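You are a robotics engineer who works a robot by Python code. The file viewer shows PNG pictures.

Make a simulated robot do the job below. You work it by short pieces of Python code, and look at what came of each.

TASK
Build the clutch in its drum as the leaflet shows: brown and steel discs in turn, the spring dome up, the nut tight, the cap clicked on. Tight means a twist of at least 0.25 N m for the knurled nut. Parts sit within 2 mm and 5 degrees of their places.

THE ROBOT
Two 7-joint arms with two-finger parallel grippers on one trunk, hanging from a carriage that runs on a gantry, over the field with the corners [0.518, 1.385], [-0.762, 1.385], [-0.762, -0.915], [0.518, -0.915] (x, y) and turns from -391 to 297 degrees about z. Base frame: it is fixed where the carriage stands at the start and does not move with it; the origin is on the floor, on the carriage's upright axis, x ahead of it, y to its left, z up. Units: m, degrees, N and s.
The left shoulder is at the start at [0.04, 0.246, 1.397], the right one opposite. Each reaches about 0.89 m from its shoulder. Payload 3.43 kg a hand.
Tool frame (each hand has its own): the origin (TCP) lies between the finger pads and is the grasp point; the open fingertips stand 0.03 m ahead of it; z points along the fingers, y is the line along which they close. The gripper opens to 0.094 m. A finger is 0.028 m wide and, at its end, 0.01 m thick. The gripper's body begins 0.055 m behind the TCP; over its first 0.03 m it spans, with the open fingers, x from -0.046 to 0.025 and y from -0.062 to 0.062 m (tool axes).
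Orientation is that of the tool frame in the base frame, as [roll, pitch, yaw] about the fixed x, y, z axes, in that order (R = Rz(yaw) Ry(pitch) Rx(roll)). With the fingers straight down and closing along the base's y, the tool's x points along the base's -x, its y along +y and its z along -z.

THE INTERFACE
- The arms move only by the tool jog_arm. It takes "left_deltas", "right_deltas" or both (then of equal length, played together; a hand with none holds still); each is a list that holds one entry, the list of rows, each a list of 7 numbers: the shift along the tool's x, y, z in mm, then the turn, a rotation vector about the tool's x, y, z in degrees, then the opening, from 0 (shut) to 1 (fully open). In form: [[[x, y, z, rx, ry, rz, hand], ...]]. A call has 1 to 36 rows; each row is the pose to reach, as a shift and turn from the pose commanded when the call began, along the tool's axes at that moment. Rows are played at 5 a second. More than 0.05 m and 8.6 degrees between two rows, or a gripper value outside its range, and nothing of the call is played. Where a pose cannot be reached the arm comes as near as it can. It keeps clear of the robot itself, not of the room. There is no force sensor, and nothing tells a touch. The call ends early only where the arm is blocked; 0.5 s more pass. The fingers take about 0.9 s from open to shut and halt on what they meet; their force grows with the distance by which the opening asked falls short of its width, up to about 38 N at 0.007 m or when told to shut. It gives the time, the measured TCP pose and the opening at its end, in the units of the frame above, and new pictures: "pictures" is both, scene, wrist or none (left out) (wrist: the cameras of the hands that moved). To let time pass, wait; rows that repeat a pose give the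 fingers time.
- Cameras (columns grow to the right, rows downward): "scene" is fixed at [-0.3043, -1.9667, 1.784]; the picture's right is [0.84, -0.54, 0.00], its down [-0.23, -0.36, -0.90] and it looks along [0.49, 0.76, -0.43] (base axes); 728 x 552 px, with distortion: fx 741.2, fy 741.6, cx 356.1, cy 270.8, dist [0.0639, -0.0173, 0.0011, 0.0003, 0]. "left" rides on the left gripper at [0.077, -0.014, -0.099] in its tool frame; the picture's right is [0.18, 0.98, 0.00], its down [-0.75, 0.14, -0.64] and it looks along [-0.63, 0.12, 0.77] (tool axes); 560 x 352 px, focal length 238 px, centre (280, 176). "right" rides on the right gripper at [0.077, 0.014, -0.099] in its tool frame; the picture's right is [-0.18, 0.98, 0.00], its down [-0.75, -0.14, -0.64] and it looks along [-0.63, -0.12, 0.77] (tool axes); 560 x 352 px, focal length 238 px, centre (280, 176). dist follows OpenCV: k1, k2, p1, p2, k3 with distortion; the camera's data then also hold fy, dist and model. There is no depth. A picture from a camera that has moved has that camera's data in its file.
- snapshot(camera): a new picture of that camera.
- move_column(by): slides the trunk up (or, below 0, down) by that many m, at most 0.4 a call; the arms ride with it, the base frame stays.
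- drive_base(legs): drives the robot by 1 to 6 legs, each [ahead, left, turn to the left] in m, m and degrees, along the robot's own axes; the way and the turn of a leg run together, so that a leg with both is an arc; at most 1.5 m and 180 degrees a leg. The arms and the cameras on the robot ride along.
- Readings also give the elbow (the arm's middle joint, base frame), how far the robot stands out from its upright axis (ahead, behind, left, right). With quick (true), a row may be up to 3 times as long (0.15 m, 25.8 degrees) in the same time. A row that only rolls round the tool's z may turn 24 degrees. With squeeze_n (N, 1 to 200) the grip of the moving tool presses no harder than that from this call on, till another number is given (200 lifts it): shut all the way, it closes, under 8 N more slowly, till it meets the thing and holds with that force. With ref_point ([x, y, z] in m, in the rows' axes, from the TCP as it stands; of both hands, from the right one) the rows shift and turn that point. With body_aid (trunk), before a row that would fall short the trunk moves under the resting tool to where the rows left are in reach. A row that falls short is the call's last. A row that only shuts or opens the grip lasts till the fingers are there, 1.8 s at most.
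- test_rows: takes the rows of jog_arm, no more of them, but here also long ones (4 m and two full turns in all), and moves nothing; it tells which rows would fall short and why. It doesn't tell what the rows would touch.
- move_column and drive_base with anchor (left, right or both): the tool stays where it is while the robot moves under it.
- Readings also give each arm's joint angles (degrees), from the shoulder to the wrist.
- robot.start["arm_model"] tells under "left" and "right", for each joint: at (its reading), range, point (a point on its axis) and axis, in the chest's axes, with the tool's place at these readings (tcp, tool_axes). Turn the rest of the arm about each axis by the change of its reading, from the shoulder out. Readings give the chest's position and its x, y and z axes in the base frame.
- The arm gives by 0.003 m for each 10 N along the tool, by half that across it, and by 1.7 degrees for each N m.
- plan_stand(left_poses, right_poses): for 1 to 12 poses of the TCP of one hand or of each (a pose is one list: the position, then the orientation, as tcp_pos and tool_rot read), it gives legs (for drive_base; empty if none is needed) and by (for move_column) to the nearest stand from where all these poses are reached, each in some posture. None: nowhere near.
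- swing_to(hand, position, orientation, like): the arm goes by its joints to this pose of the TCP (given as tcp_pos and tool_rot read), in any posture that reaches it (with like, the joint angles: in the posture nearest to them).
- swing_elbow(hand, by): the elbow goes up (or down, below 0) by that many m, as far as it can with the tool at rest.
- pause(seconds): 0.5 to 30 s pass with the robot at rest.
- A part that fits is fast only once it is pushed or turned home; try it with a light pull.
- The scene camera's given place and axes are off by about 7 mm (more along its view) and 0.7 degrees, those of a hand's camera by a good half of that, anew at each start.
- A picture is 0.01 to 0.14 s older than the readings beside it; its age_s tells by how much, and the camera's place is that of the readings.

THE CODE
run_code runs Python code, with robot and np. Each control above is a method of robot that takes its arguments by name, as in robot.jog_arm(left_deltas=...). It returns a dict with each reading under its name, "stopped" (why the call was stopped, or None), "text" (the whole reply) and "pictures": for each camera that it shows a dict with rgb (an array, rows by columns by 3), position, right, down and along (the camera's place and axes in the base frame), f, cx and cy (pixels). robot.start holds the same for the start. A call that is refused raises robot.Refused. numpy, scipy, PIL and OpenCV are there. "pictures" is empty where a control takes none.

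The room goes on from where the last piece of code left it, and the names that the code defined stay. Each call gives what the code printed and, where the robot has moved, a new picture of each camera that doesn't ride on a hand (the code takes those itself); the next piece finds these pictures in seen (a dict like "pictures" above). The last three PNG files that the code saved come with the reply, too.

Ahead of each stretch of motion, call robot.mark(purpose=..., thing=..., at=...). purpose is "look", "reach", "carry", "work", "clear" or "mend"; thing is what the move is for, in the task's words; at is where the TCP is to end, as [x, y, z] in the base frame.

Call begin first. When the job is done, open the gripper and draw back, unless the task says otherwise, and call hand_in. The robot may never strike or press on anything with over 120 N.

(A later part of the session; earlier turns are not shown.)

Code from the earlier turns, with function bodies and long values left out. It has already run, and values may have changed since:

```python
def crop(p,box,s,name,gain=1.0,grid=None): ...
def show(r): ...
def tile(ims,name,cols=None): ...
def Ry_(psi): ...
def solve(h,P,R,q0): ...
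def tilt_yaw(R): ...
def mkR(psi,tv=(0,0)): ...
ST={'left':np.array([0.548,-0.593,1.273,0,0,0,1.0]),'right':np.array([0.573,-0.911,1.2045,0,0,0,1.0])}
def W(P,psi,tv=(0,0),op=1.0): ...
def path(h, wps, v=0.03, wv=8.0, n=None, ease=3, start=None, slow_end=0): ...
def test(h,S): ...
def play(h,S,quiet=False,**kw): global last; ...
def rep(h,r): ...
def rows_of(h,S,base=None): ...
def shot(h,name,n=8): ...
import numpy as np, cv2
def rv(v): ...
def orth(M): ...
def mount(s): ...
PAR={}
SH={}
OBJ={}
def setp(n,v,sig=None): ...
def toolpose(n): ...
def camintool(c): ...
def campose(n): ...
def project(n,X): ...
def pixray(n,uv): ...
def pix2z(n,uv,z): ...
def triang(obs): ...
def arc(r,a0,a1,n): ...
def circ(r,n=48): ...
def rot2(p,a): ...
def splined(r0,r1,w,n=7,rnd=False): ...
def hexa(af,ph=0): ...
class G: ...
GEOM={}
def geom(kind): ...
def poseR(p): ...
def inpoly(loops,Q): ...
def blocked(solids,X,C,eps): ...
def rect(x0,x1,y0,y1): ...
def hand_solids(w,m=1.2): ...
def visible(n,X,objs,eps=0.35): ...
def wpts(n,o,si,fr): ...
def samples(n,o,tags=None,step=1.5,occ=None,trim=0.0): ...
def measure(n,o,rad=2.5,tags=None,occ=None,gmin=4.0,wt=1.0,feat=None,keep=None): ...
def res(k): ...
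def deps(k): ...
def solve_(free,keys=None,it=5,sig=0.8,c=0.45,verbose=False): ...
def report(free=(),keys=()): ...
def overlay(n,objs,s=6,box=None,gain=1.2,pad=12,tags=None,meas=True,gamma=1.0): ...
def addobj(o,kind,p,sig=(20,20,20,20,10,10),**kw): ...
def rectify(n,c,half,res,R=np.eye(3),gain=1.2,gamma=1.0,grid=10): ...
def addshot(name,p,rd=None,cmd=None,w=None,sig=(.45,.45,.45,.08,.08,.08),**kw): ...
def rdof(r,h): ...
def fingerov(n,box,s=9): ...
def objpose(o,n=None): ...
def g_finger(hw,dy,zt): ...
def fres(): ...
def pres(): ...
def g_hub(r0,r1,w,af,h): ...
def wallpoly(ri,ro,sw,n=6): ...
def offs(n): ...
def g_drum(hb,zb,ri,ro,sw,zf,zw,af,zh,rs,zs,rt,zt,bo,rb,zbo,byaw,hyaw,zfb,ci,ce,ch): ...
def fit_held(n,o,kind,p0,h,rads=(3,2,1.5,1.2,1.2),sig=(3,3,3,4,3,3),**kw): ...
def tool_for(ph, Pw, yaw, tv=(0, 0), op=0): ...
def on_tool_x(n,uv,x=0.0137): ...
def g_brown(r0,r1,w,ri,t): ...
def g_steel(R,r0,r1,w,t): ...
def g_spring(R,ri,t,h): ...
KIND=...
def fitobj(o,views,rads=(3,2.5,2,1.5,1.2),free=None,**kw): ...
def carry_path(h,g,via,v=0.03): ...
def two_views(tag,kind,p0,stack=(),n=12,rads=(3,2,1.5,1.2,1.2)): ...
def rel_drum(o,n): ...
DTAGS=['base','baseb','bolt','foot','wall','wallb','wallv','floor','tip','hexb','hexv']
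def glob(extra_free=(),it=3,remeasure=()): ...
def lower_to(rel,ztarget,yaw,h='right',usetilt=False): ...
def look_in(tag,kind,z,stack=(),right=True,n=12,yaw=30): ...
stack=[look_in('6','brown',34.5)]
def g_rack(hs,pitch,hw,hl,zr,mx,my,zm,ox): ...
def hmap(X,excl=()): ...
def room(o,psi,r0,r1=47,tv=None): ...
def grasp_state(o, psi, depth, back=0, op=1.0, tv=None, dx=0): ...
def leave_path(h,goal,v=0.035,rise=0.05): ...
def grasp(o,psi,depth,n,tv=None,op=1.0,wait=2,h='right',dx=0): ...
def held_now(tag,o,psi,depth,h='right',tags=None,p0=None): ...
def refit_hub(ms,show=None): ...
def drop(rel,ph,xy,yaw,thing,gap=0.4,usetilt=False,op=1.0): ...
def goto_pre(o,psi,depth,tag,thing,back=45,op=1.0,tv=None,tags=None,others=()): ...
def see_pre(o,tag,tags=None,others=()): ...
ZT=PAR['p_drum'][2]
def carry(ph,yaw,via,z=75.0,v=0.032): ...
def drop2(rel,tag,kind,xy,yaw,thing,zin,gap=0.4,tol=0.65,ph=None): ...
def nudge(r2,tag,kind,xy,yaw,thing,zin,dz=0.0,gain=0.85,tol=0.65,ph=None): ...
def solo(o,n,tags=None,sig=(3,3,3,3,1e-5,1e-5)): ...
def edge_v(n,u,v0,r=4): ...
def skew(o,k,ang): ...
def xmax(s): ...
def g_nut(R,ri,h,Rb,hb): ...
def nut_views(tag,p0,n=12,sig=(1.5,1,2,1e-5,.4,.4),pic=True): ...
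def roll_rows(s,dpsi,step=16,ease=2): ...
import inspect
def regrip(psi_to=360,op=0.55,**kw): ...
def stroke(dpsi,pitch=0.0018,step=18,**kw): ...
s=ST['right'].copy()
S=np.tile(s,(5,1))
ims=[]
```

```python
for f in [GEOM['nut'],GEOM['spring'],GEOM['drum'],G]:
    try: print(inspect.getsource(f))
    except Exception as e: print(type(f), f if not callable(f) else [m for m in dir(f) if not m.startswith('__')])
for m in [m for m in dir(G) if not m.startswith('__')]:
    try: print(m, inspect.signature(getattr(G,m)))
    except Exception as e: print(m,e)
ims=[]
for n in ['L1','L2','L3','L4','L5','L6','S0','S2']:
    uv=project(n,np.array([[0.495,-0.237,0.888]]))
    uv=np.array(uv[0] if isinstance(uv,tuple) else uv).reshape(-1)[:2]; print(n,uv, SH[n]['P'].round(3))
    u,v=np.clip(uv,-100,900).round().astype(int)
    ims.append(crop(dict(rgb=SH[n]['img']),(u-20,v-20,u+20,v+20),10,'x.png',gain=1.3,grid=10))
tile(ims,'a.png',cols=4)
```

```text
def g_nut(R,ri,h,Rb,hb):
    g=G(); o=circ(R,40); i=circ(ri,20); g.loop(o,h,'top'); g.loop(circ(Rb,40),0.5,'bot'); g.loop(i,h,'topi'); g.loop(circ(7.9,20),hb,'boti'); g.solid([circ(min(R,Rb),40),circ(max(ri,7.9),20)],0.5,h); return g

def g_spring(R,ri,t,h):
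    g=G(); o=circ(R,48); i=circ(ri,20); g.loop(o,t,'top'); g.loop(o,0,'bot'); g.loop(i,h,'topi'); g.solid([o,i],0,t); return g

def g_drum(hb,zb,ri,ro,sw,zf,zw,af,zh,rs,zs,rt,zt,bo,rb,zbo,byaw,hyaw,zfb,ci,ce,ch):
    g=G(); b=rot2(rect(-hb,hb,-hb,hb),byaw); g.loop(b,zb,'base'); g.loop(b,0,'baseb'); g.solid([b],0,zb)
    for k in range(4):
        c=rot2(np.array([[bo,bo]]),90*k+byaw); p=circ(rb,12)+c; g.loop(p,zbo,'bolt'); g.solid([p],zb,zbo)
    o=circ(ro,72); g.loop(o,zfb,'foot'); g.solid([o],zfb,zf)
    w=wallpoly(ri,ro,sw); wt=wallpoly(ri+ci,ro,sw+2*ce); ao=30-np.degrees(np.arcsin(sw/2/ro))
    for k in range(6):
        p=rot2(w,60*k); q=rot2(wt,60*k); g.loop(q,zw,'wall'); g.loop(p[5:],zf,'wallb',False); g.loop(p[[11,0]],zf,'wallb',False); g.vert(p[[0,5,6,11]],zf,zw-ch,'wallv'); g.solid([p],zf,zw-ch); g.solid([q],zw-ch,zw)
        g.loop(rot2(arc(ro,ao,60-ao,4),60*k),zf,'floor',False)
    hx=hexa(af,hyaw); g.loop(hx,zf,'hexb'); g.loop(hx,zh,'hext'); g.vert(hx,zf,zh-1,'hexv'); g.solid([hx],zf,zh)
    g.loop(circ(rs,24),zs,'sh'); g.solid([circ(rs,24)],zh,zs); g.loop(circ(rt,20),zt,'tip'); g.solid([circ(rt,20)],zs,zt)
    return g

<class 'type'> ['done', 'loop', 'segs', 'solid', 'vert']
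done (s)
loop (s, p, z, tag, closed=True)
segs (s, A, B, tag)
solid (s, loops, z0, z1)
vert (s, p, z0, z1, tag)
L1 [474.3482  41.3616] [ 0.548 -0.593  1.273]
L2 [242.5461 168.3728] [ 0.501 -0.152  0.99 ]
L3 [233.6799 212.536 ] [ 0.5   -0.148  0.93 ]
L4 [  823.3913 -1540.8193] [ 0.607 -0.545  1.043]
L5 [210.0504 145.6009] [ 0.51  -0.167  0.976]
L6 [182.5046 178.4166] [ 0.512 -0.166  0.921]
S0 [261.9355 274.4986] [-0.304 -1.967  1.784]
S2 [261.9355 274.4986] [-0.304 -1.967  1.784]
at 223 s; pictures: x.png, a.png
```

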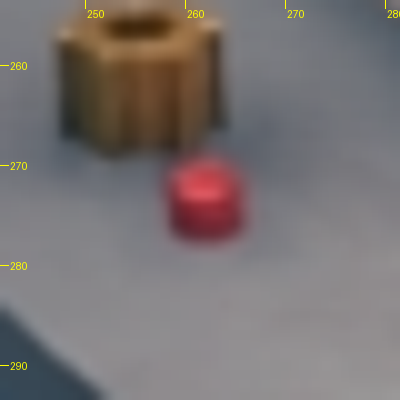

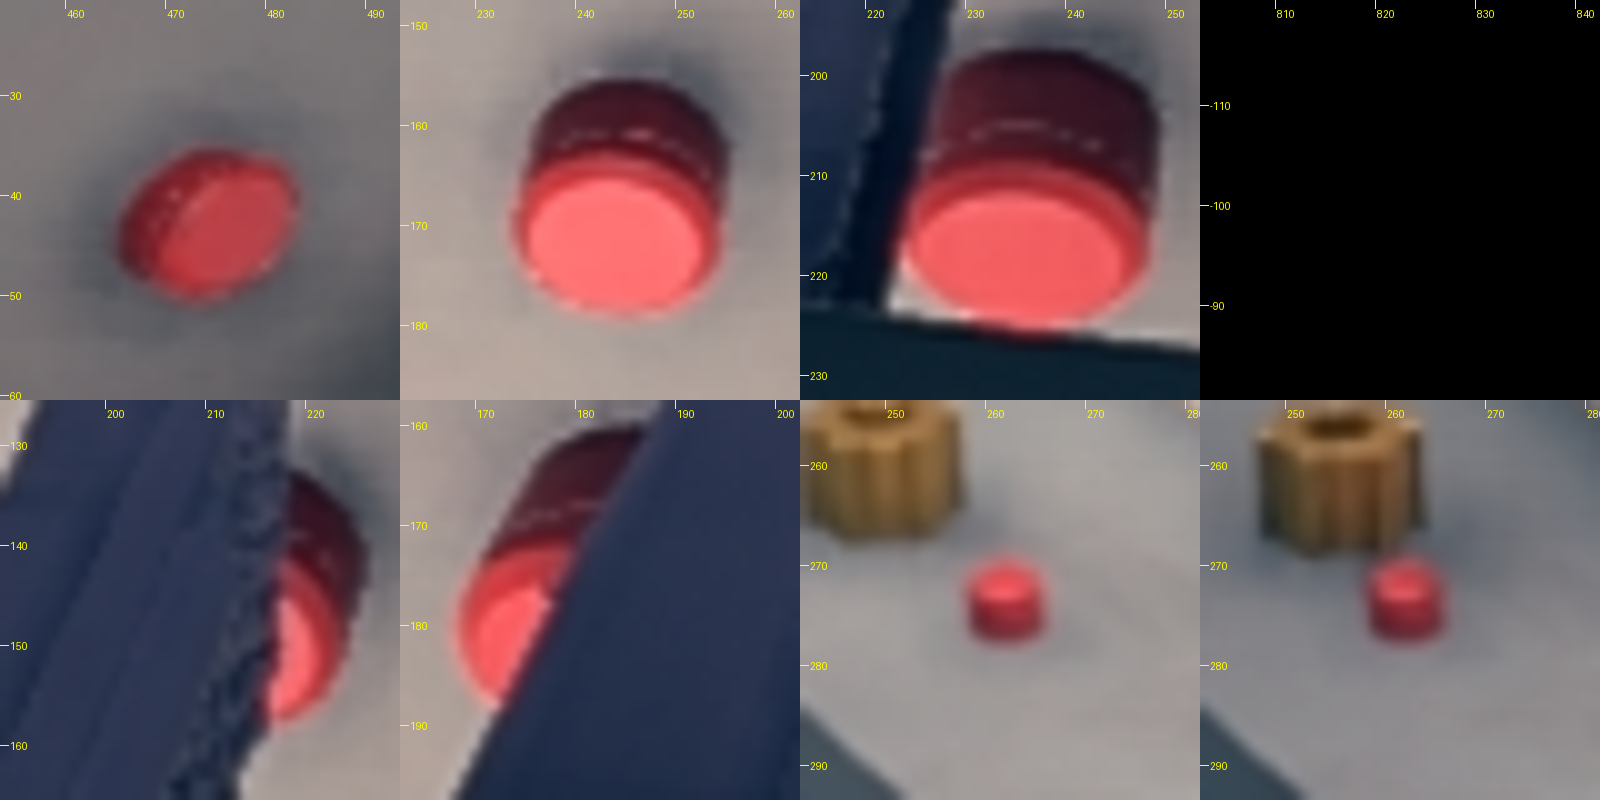

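```python
def g_cap(R,rt,h,hc):
    g=G(); o=circ(R,32); g.loop(o,0,'bot'); g.loop(o,h-hc,'sh'); g.loop(circ(rt,32),h,'top'); g.solid([o],0,h-hc); g.solid([circ(rt,32)],h-hc,h); return g
GEOM['cap']=g_cap
setp('dim_cap',np.array([11,9,15,1.8]),(2,2,3,1))
addobj('cap','cap',[495,-237,ZT if ZT>10 else ZT*1e3,0,0,0],(4,4,.4,1e-5,1e-5,1e-5))
ns=['L1','L2','L3','L5','L6','S0','S2']
for n in ns:
    SH[n]['objs']=list(SH[n].get('objs',[]))+(['cap'] if 'cap' not in SH[n].get('objs',[]) else [])
tile([overlay(n,['cap'],400,gain=1.3) for n in ns],'a.png',cols=4)
print(PAR['p_cap'])
```

```text
Traceback (most recent call last):
  File "code106", line 9, in <module>
    tile([overlay(n,['cap'],400,gain=1.3) for n in ns],'a.png',cols=4)
          ~~~~~~~^^^^^^^^^^^^^^^^^^^^^^^^
ValueError: zero-size array to reduction operation minimum which has no identity
at 223 s; pictures: none, as the robot has not moved
```

```python
print(PAR['p_cap'],OBJ['cap'],ZT)
def box_of(n,X,r=20):
    uv=project(n,np.array([X])); uv=np.array(uv[0] if isinstance(uv,tuple) else uv).reshape(-1)[:2]; u,v=uv.round().astype(int); return (u-r,v-r,u+r,v+r)
ns=['L1','L2','L3','S0','S2']
for n in ns: print(n,SH[n].get('objs'))
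for rad in (3,2,1.5,1.2,1.2):
    for n in ns: measure(n,'cap',rad,gmin=3.5,occ=[])
    solve_(['p_cap','dim_cap'],keys=[(n,'cap') for n in ns],it=3,c=max(.45,rad/3))
report(['p_cap','dim_cap'],[(n,'cap') for n in ns])
tile([overlay(n,['cap'],500,gain=1.3,box=box_of(n,[.495,-.237,.888])) for n in ns],'a.png',cols=3)
```

```text
[ 495.     -237.      880.6234    0.        0.        0.    ] {'kind': 'cap'} 880.6233757003333
L1 ['cap']
L2 ['cap']
L3 ['cap']
S0 ['cap']
S2 ['cap']
p_cap [ 497.23 -235.05  880.73    0.      0.      0.  ] +- [0.11 0.15 0.23 0.   0.   0.  ]
dim_cap [10.84  9.02 15.34  1.99] +- [0.12 0.15 0.3  0.27]
('L1', 'cap') 75 mad 0.23 in 0.89
('L2', 'cap') 79 mad 0.12 in 0.97
('L3', 'cap') 54 mad 0.14 in 0.96
('S0', 'cap') 70 mad 0.30 in 0.77
('S2', 'cap') 70 mad 0.42 in 0.69
at 223 s; pictures: a.png
```

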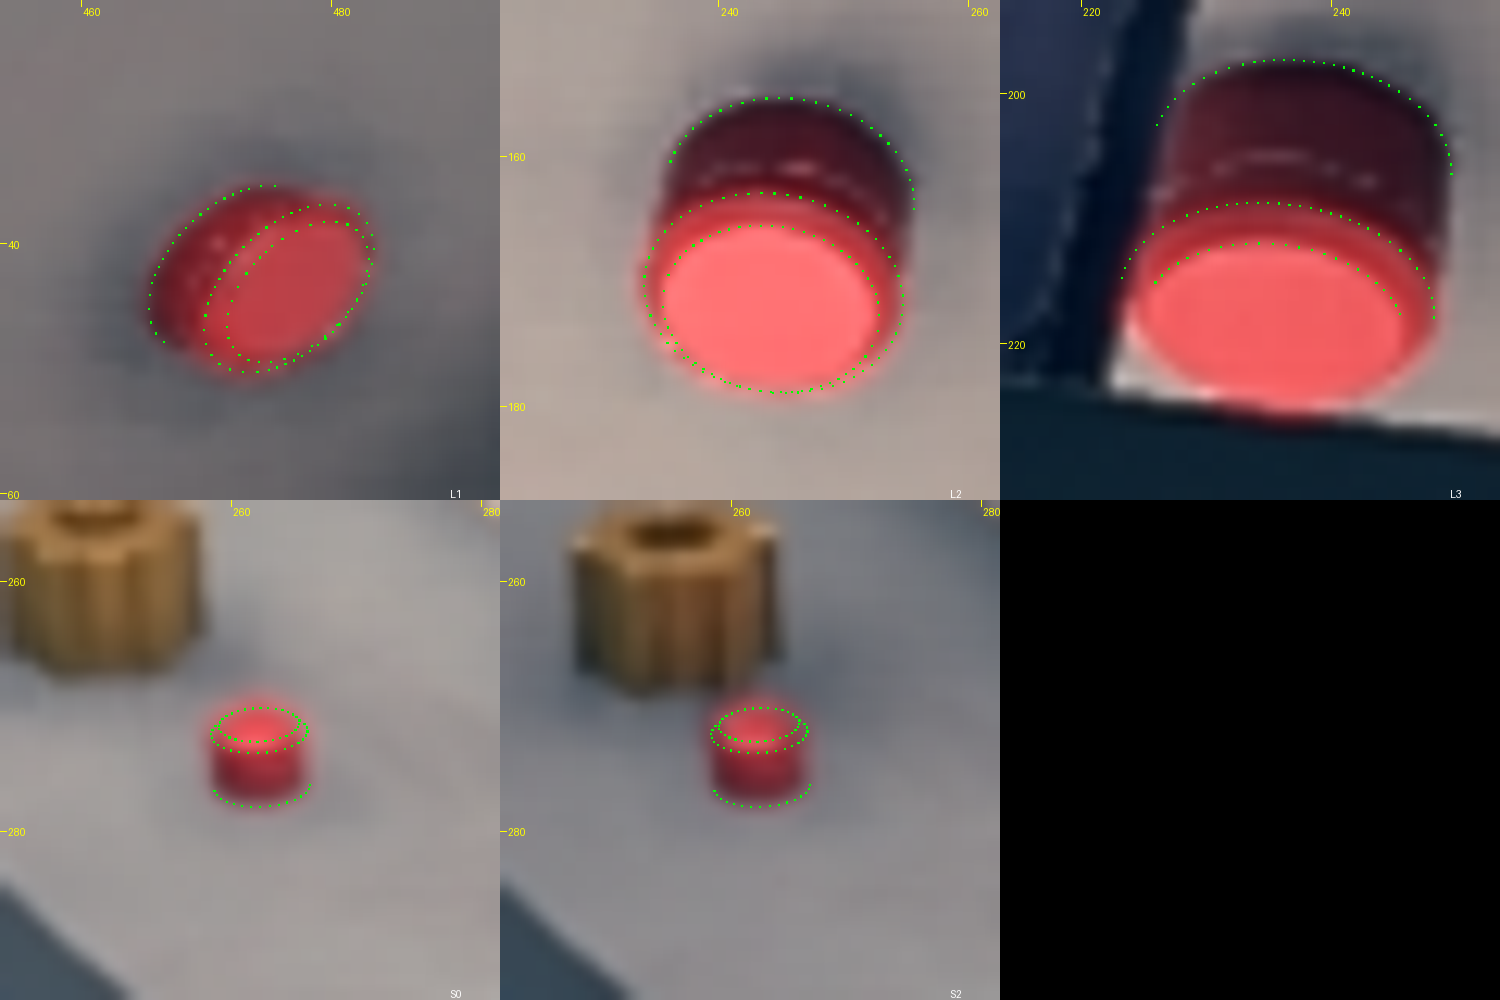

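```python
s=ST['right'].copy(); s[6]=0.6
up=s.copy(); up[2]=1.035; up[6]=0.9; up[3]=12
mid=W([0.610,-0.61,1.055],45,(10,0),1.0)
end=W([0.612,-0.70,1.035],92,(27,0),1.0)
print(mkR(end[3],end[4:6])[:,2])
S=path('right',[up,mid,end],v=0.022,wv=7.5,start=s)
print(len(S)); test('right',np.vstack([s,S]))
print(S[:,[0,1,2,3,4,6]].round(3))
gl=np.r_[PAR['p_cap'][:2]*1e-3,0.9145,300,0,0,0.55]
hov=gl.copy(); hov[2]+=0.035
Sl=path('left',[W([0.505,-0.262,0.995],300,(-4,-2),0.65),hov],v=0.025); print(len(Sl)); test('left',np.vstack([Sl,gl]))
```

```text
[ 0.     0.454 -0.891]
17
every row is in reach
[[ 0.608 -0.545  0.997  8.143 -0.1    0.643]
 [ 0.608 -0.545  1.01   8.759 -0.1    0.732]
 [ 0.608 -0.545  1.029 10.72  -0.1    0.864]
 [ 0.609 -0.551  1.042 16.729  0.77   0.939]
 [ 0.609 -0.564  1.048 23.243  2.689  0.966]
 [ 0.609 -0.577  1.051 29.696  4.806  0.983]
 [ 0.61  -0.591  1.054 36.125  6.992  0.994]
 [ 0.61  -0.605  1.055 42.554  9.183  0.999]
 [ 0.61  -0.618  1.055 48.997 11.33   1.   ]
 [ 0.61  -0.63   1.054 55.428 13.512  1.   ]
 [ 0.611 -0.643  1.053 61.843 15.743  1.   ]
 [ 0.611 -0.655  1.051 68.24  18.022  1.   ]
 [ 0.611 -0.667  1.048 74.62  20.353  1.   ]
 [ 0.612 -0.679  1.045 80.98  22.733  1.   ]
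 [ 0.612 -0.69   1.04  86.772 24.953  1.   ]
 [ 0.612 -0.697  1.037 90.442 26.385  1.   ]
 [ 0.612 -0.7    1.035 92.    27.     1.   ]]
11
every row is in reach
at 223 s; pictures: scene
```

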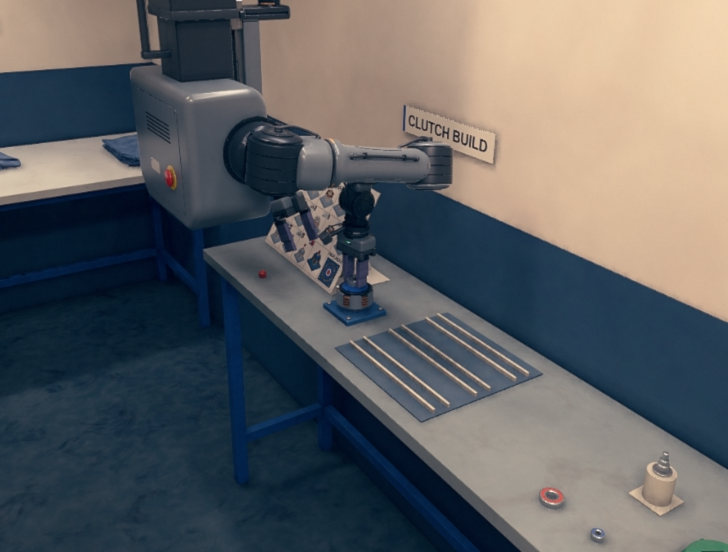

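```python
robot.mark(purpose='clear',thing='knurled nut',at=[0.612,-0.70,1.035])
r=play('right',np.array([s]))
pr=shot('right','R54',12); addshot('R54',pr,pr['rd'],pr['st']); SH['R54']['objs']=['drum']
print('offs',(offs('R54')*[1e3,1e3,1e3,1,1,1,1]).round(2))
r=play('right',S)
pr=shot('right','R55',12); addshot('R55',pr,pr['rd'],pr['st'])
pl=shot('left','L55w',12); addshot('L55w',pl,pl['rd'],pl['st'],**{'with':{'right':'R55'}})
tile([crop(pr,(0,0,560,352),1.6,'x.png',gain=1.2),crop(pl,(0,0,560,352),1.6,'x.png',gain=1.2)],'a.png')
tile([crop(pr,box_of('R55',[.608,-.544,.95],60),7,'x.png',gain=1.4,grid=20),crop(pl,box_of('L55w',[.608,-.544,.95],60),7,'x.png',gain=1.4,grid=20)],'b.png')
import os; os.remove('x.png')
```

```text
right stopped: None t 224.2 cmd [ 0.6085 -0.5451  0.9904  8.     -0.1     0.15    0.6   ] 
  err mm [ 0.2 -0.9  0.3] deg [ 0.19 -0.04 -0.  ] open 0.0564 q [82.5, 8.4, -106.1, 99.0, -74.1, -9.9, 172.3] chest [0.2308, -0.5506, 1.3937]
   ["right joints allow a turn about the tool's z of: [0.0, -360.0]"]
offs [ 0.32  0.12  0.6  -0.08  0.16 -0.03  0.  ]
right stopped: None t 228.0 cmd [ 0.612 -0.7    1.035 92.    27.     0.     1.   ] 
  err mm [ 1.4 -0.9 -0.2] deg [0.12 0.02 0.26] open 0.0919 q [90.2, 54.2, -114.9, 120.8, -44.3, 0.3, 59.4] chest [0.2306, -0.5514, 1.3953]
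   ["right joints allow a turn about the tool's z of: [110.0, -240.0]"]
at 228 s; pictures: scene, a.png, b.png
```

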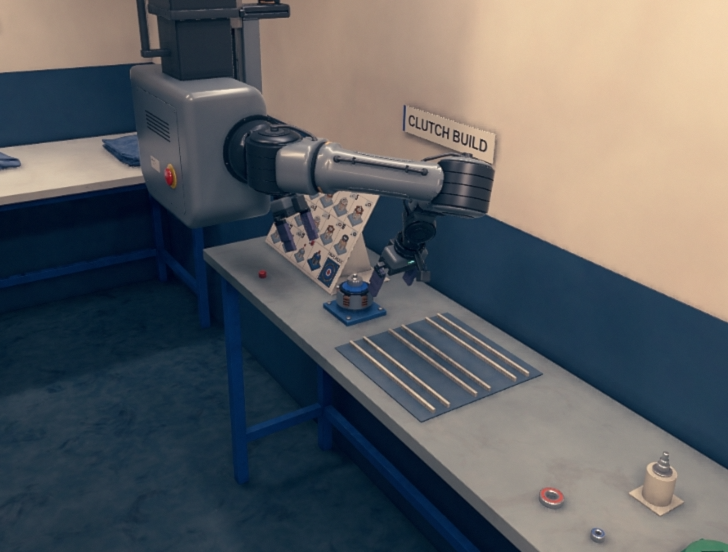

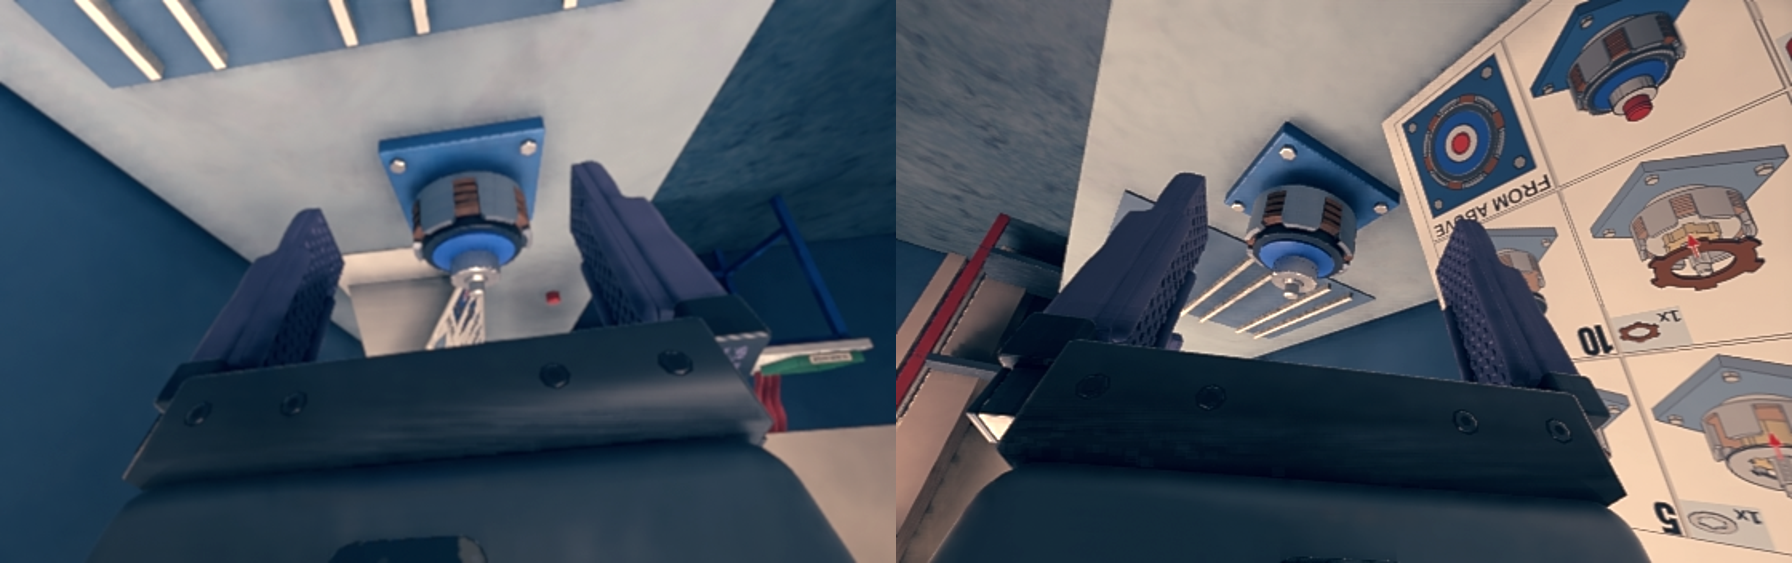

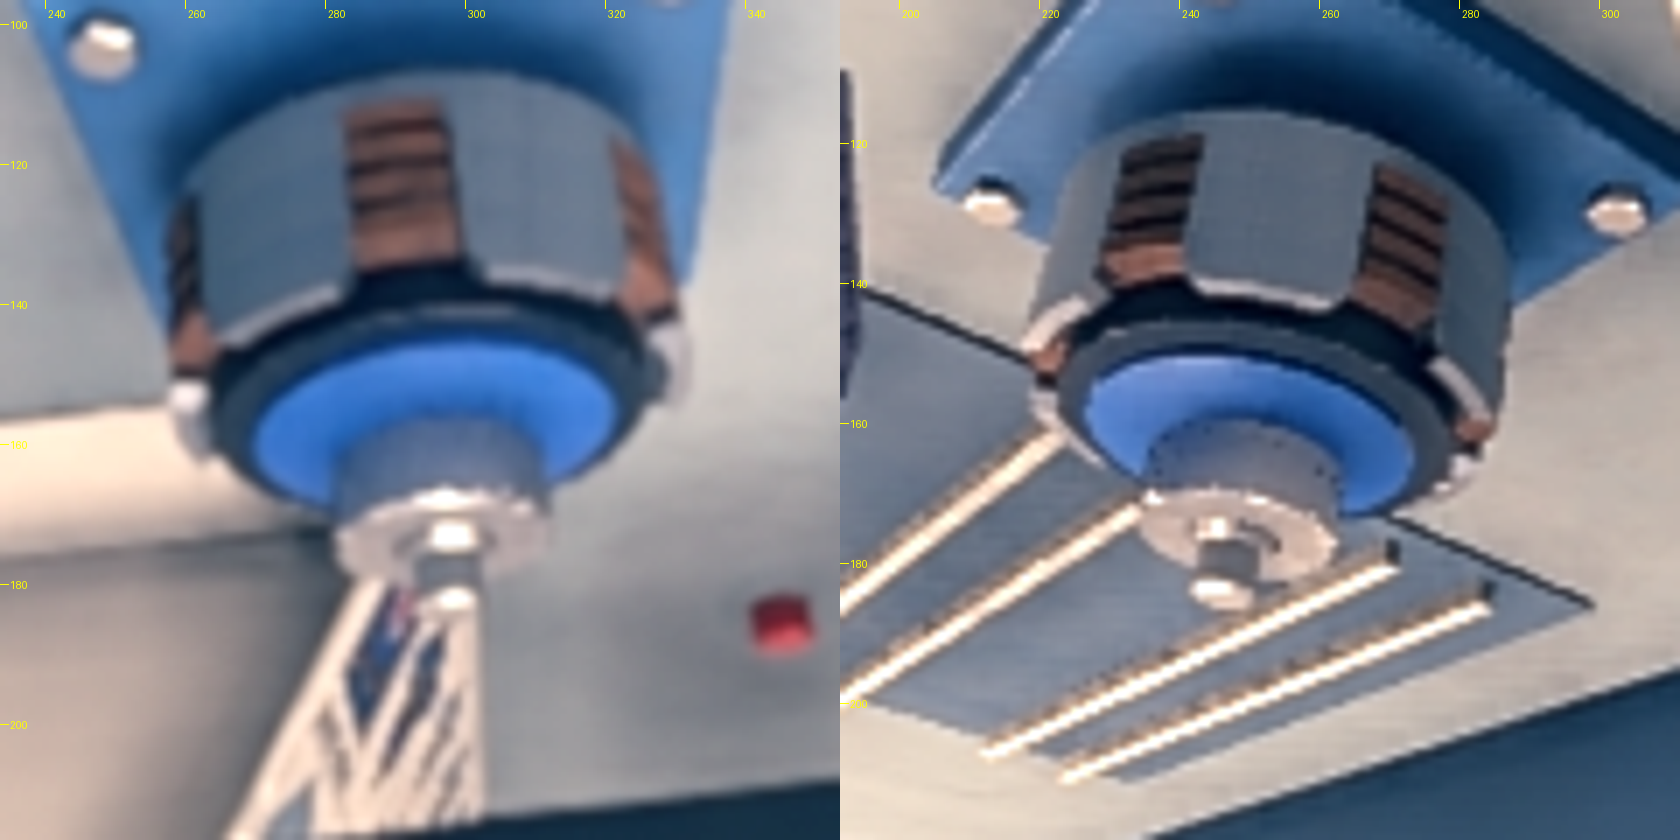

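```python
addobj('nutD','nut',[0,0,78.5,0,0,0],(1,1,2,1e-5,2,2),on='drum')
addobj('spD','spring',PAR['p_in39'].copy(),(1,1,2,1e-5,2,2),on='drum')
ms=['R54','R55','L55w']
for m in ms: SH[m]['objs']=['nutD','spD','drum','hubD']+stack[:-1]
keys=[(m,x) for m in ms for x in ('nutD','spD','drum')]
for rad in (2.5,2,1.5,1.2,1.2):
    for m,x in keys: measure(m,x,rad,gmin=3.5,tags=DTAGS if x=='drum' else (['top','topi','bot'] if x=='nutD' else ['top']))
    solve_(['d_'+m for m in ms]+['p_nutD','p_spD'],keys=keys,it=3,c=max(.45,rad/3))
report(['d_'+m for m in ms]+['p_nutD','p_spD'],keys); print(PAR['p_in39'],DTAGS)
tile([overlay(m,['nutD','spD','drum'],640,box=box_of(m,[.608,-.544,.955],r_),gain=1.3) for m,r_ in zip(ms,(70,45,45))],'a.png')
im=crop(pl,(385,0,500,90),9,'b.png',gain=1.0).rotate(180); im.save('b.png')
```

```text
d_R54 [-0.44  0.74 -0.23  0.04  0.01 -0.01] +- [0.07 0.07 0.12 0.05 0.05 0.05]
d_R55 [ 0.72 -0.59 -0.37 -0.04  0.01 -0.05] +- [0.21 0.25 0.24 0.07 0.06 0.06]
d_L55w [ 0.29  0.59 -0.13  0.07 -0.01  0.04] +- [0.24 0.27 0.26 0.06 0.06 0.06]
p_nutD [ 0.14 -0.09 78.37  0.   -1.22 -0.21] +- [0.14 0.11 0.14 0.   0.36 0.36]
p_spD [ 0.12 -0.67 70.61 30.07  0.04  0.2 ] +- [0.1  0.1  0.15 0.   0.31 0.34]
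('R54', 'nutD') 224 mad 0.33 in 0.76
('R54', 'spD') 107 mad 0.10 in 0.96
('R54', 'drum') 731 mad 0.22 in 0.76
('R55', 'nutD') 88 mad 0.36 in 0.77
('R55', 'spD') 58 mad 0.12 in 0.98
('R55', 'drum') 522 mad 0.14 in 0.90
('L55w', 'nutD') 82 mad 0.21 in 0.94
('L55w', 'spD') 53 mad 0.10 in 1.00
('L55w', 'drum') 517 mad 0.17 in 0.91
[-0.0345 -0.6166 70.9812 30.065   0.0196 -0.1268] ['base', 'baseb', 'bolt', 'foot', 'wall', 'wallb', 'wallv', 'floor', 'tip', 'hexb', 'hexv']
at 228 s; pictures: a.png, b.png
```

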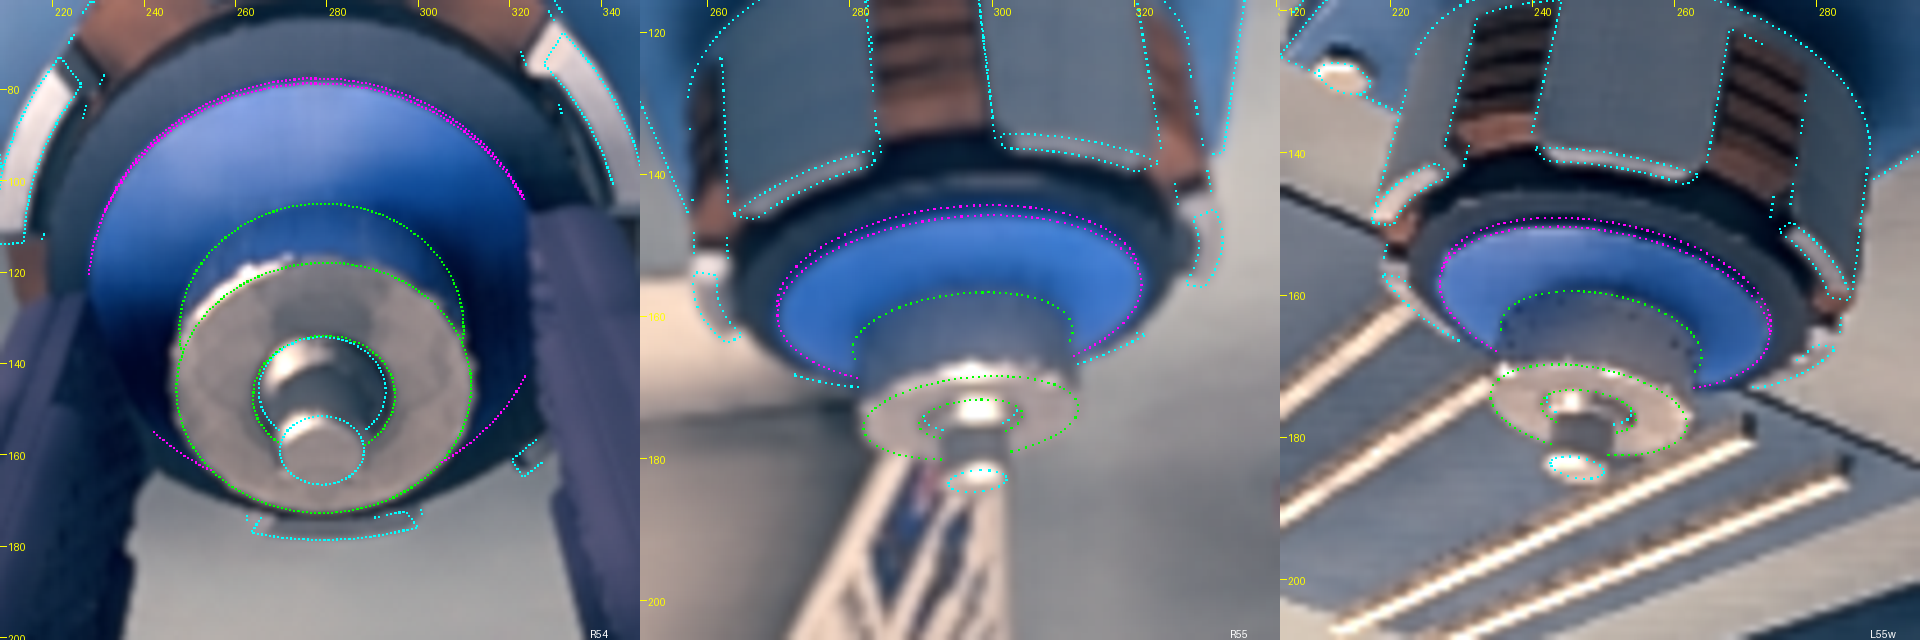

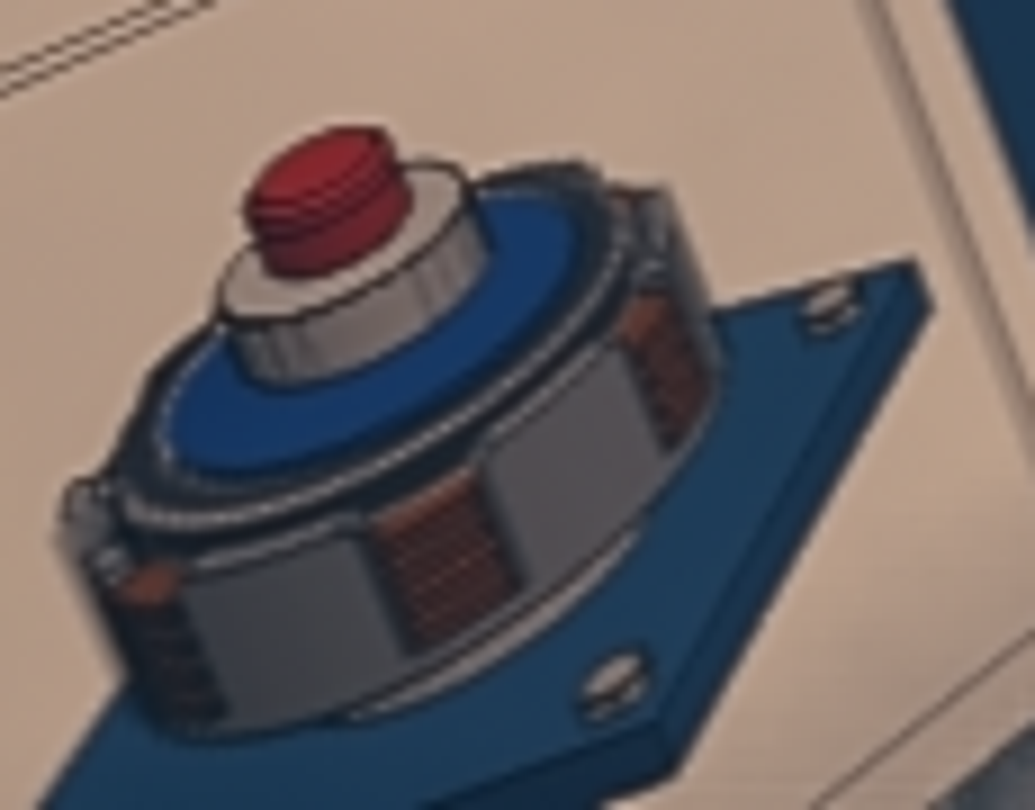

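```python
robot.mark(purpose='reach',thing='red cap',at=[float(x) for x in gl[:3]])
r=play('left',Sl)
pl=shot('left','L56',12); addshot('L56',pl,pl['rd'],pl['st']); SH['L56']['objs']=['cap']
ns=['L1','L2','L3','S0','S2','L56']
for rad in (3,2,1.5,1.2):
    measure('L56','cap',rad,gmin=3.5,occ=[])
    solve_(['d_L56','p_cap','dim_cap'],keys=[(n,'cap') for n in ns],it=3,c=max(.45,rad/3))
report(['d_L56','p_cap','dim_cap'],[('L56','cap')]); print('offs',(offs('L56')*[1e3,1e3,1e3,1,1,1,1]).round(2))
tile([crop(pl,(0,0,560,352),1.6,'a.png',gain=1.2),overlay('L56',['cap'],560,gain=1.3,box=box_of('L56',[.497,-.235,.888],30))],'a.png')
```

```text
left stopped: None t 231.0 cmd [  0.4972  -0.2351   0.9495 300.       0.       0.       0.55  ] 
  err mm [ 2.8 -1.7  0.7] deg [ 0.09  0.05 -0.1 ] open 0.052 q [82.7, 68.2, -124.3, 128.9, -57.6, -26.7, 83.6] chest [0.2307, -0.5515, 1.3953]
   ["left joints allow a turn about the tool's z of: [260.0, -90.0]"]
d_L56 [-0.26  0.62 -0.27  0.01  0.01 -0.  ] +- [0.18 0.2  0.4  0.08 0.08 0.08]
p_cap [ 497.23 -235.07  880.6     0.      0.      0.  ] +- [0.11 0.14 0.21 0.   0.   0.  ]
dim_cap [10.77  8.91 15.59  2.2 ] +- [0.07 0.08 0.25 0.21]
('L56', 'cap') 157 mad 0.14 in 0.93
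offs [ 1.16 -0.52 -0.12 -0.13  0.14  0.03  0.  ]
at 231 s; pictures: scene, a.png
```

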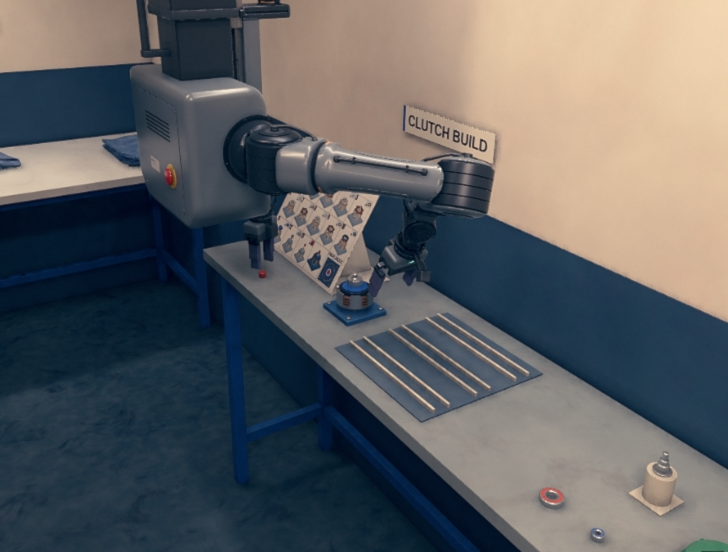

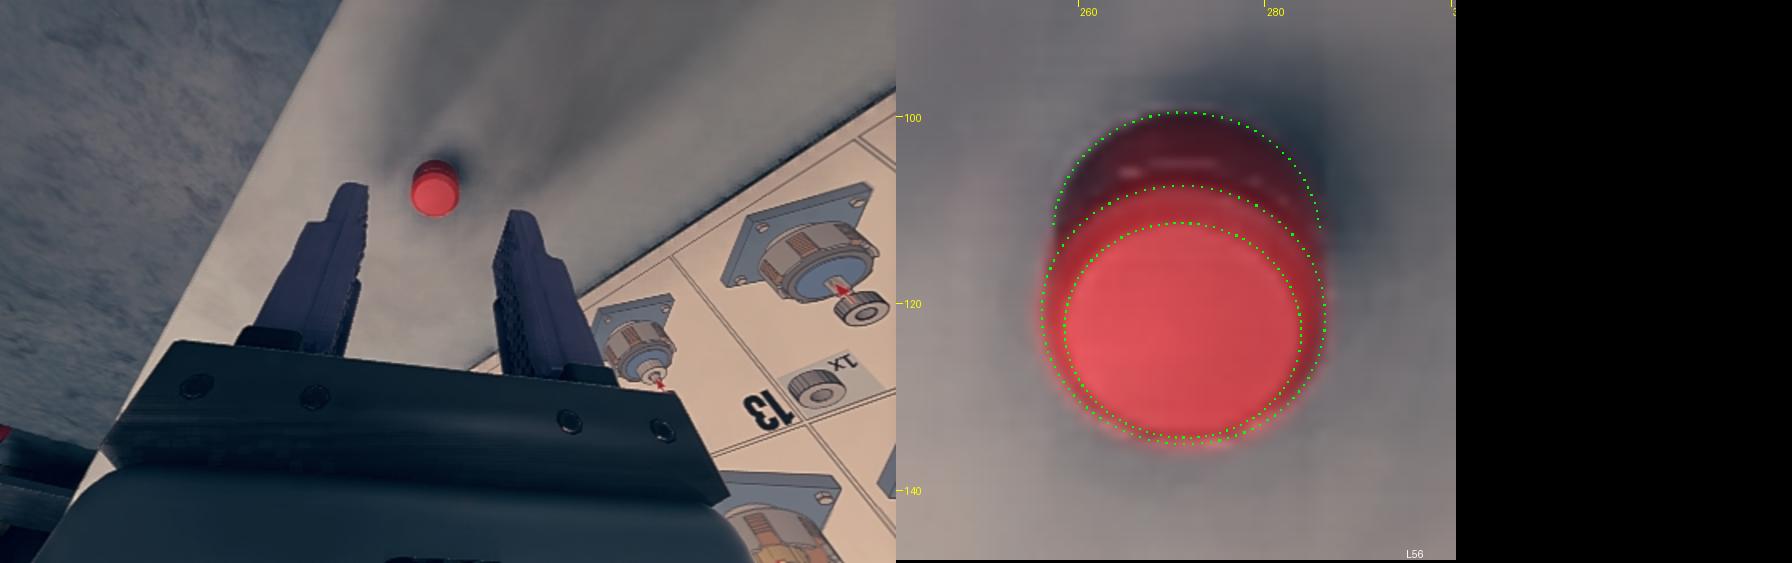

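```python
of=offs('L56')*[.75,.75,.75,1,.5,.5,0]
g=W([PAR['p_cap'][0]*1e-3,PAR['p_cap'][1]*1e-3,0.9150],300,(0,0),0.55)-of
S=path('left',[g],v=0.014,slow_end=2); c=g.copy(); c[6]=0
r=play('left',np.vstack([S,c,c,c]),squeeze_n=200)
pl=shot('left','L57',12); addshot('L57',pl,pl['rd'],pl['st']); SH['L57']['objs']=['hc57']
ph=fit_held('L57','hc57','cap',[0,0,-34.4,0,0,0],'left',sig=(2,2,.8,1e-5,1,1),gmin=3.5)
tile([crop(pl,(0,0,560,352),1.6,'a.png',gain=1.2),overlay('L57',['hc57'],560,gain=1.3,box=box_of('L57',[.497,-.235,.888],35))],'a.png')
```

```text
left stopped: None t 234.0 cmd [  0.4964  -0.2347   0.9151 300.1309  -0.0685  -0.0143   0.    ] 
  err mm [ 1.1 -0.2 -1.7] deg [ 0.16  0.06 -0.03] open 0.0204 q [75.5, 66.4, -122.1, 124.1, -52.9, -28.8, 79.9] chest [0.2306, -0.5515, 1.3949]
   ["left joints allow a turn about the tool's z of: [250.0, -90.0]"]
p_hc57 [ -0.64  -0.15 -34.72   0.     0.4    0.57] +- [0.41 0.22 0.55 0.   0.8  0.61]
('L57', 'hc57') 117 mad 0.26 in 0.82
at 234 s; pictures: scene, a.png
```

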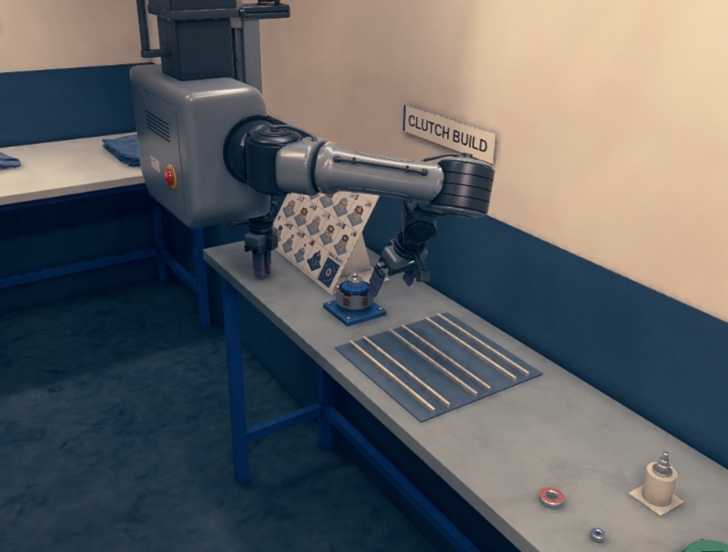

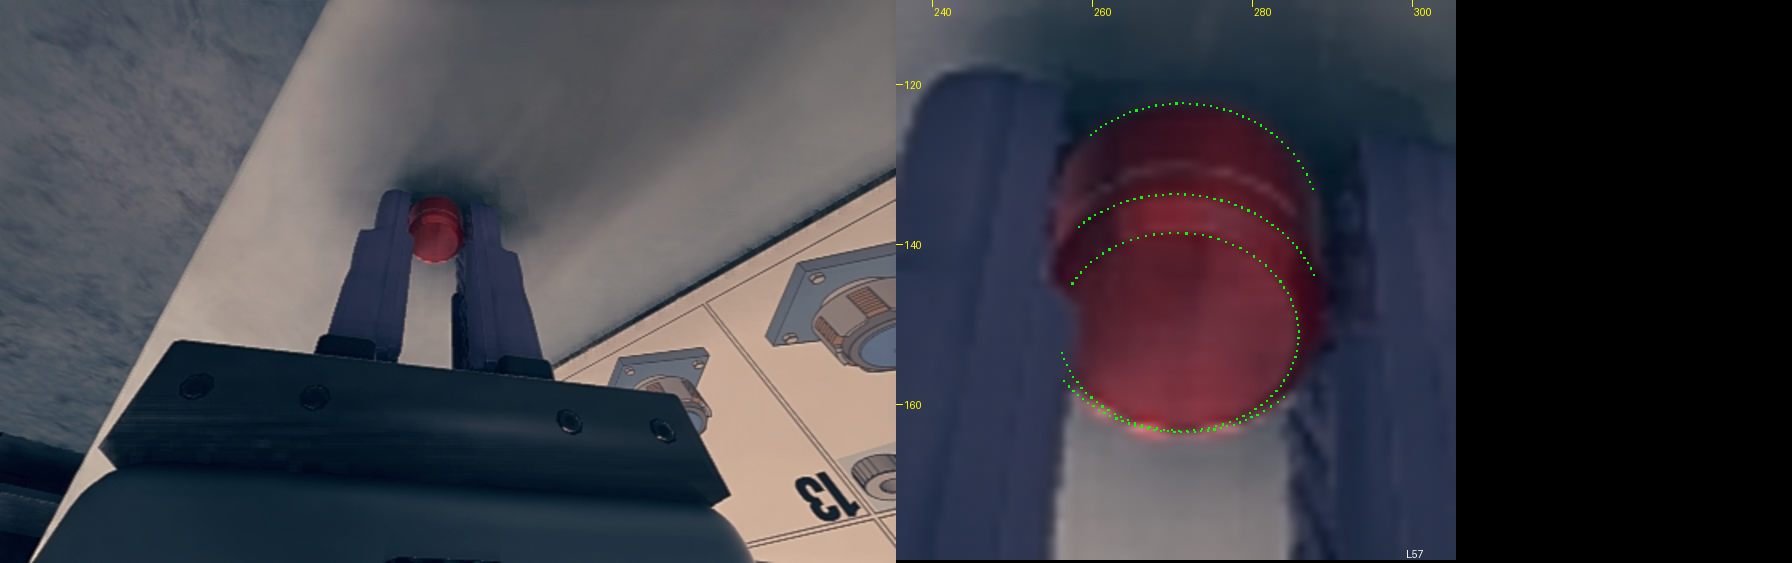

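```python
ph=PAR['p_hc57'].copy(); ph[3:]=0
DRp=PAR['p_drum'][:3]
hv=tool_for(ph,DRp+[0,0,109.0],300); print(hv)
hv[:2]+=[0.0003,-0.0002]
s0=ST['left'].copy(); a=s0.copy(); a[2]+=0.035; a[1]-=0.003
b=W([0.545,-0.37,1.03],300,(0,0),0); c=hv.copy(); c[2]+=0.014; c[1]+=0.012; c[0]-=0.004
S=path('left',[a,b,c,hv],v=0.03,slow_end=3)
print(S[:,:3].round(3)); t=test('left',S)
if 'every row is in reach' in t['text']:
    robot.mark(purpose='carry',thing='red cap',at=[float(x) for x in tool_for(ph,DRp+[0,0,94.5],300)[:3]])
    r=play('left',S)
def cap_views(tag,p0,n=12,sig=(1.5,1,1.5,1e-5,1,1)):
    ln,rn='L'+tag,'R'+tag+'w'
    pl=shot('left',ln,n); addshot(ln,pl,pl['rd'],pl['st'])
    pr=shot('right',rn,n); addshot(rn,pr,pr['rd'],pr['st'],**{'with':{'left':ln}})
    o='hc'+tag; p0=np.array(p0,float); addobj(o,'cap',p0,sig,held='left')
    objs=[o,'nutD','spD','drum','hubD']+stack[:-1]; SH[rn]['objs']=objs; SH[ln]['objs']=objs
    keys=[(m,x) for m in (rn,ln) for x in (o,'drum','spD','nutD')]
    for rad in (3,2,1.5,1.2,1.2):
        for m,x in keys: measure(m,x,rad,gmin=3.5,tags={'drum':DTAGS,'spD':['top'],'nutD':['top','bot']}.get(x))
        solve_(['d_'+rn,'d_'+ln,'p_'+o],keys=keys,it=3,c=max(.45,rad/3))
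    report(['p_'+o],[(ln,o),(rn,o)]); print('offs',(offs(ln)*[1e3,1e3,1e3,1,1,1,1]).round(2))
    tile([overlay(ln,[o,'nutD'],780,box=(222,85,322,185),gain=1.5),overlay(rn,[o,'nutD'],780,box=(267,150,327,210),gain=1.5)],'a.png')
    tile([crop(pl,(222,85,322,185),7.8,'b.png',gain=1.5).rotate(180),crop(pr,(267,150,327,210),13,'b.png',gain=1.5).rotate(180)],'b.png')
    return rel_drum(o,ln)
PAR['p_nutD'][4:]=0
rel=cap_views('58',ph)
```

```text
[  0.6083  -0.5447   1.0243 300.       0.       0.       0.    ]
[[ 0.496 -0.235  0.924]
 [ 0.496 -0.236  0.942]
 [ 0.498 -0.245  0.967]
 [ 0.505 -0.264  0.986]
 [ 0.513 -0.285  1.001]
 [ 0.522 -0.309  1.012]
 [ 0.531 -0.333  1.022]
 [ 0.541 -0.358  1.028]
 [ 0.55  -0.384  1.031]
 [ 0.56  -0.409  1.033]
 [ 0.569 -0.435  1.035]
 [ 0.579 -0.461  1.036]
 [ 0.588 -0.487  1.037]
 [ 0.596 -0.508  1.038]
 [ 0.602 -0.525  1.038]
 [ 0.606 -0.537  1.035]
 [ 0.608 -0.542  1.028]
 [ 0.609 -0.545  1.024]]
every row is in reach
left stopped: None t 238.1 cmd [  0.6086  -0.5449   1.0243 300.       0.       0.       0.    ] 
  err mm [-0.3 -0.4  0.7] deg [0.09 0.05 0.1 ] open 0.0204 q [90.6, 9.5, -109.8, 104.4, -70.9, -4.2, 124.3] chest [0.2306, -0.5514, 1.395]
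   ["left joints allow a turn about the tool's z of: [310.0, -50.0]"]
p_hc58 [ -0.61  -0.04 -34.63   0.     0.3   -0.11] +- [0.24 0.2  0.29 0.   0.74 0.56]
('L58', 'hc58') 112 mad 0.21 in 0.81
('R58w', 'hc58') 28 mad 0.28 in 0.71
offs [ 0.84  0.18 -0.18  0.08  0.02 -0.02  0.  ]
rel drum [  1.27   0.02 108.91 -59.96   0.07  -0.34]
at 238 s; pictures: scene, a.png, b.png
```

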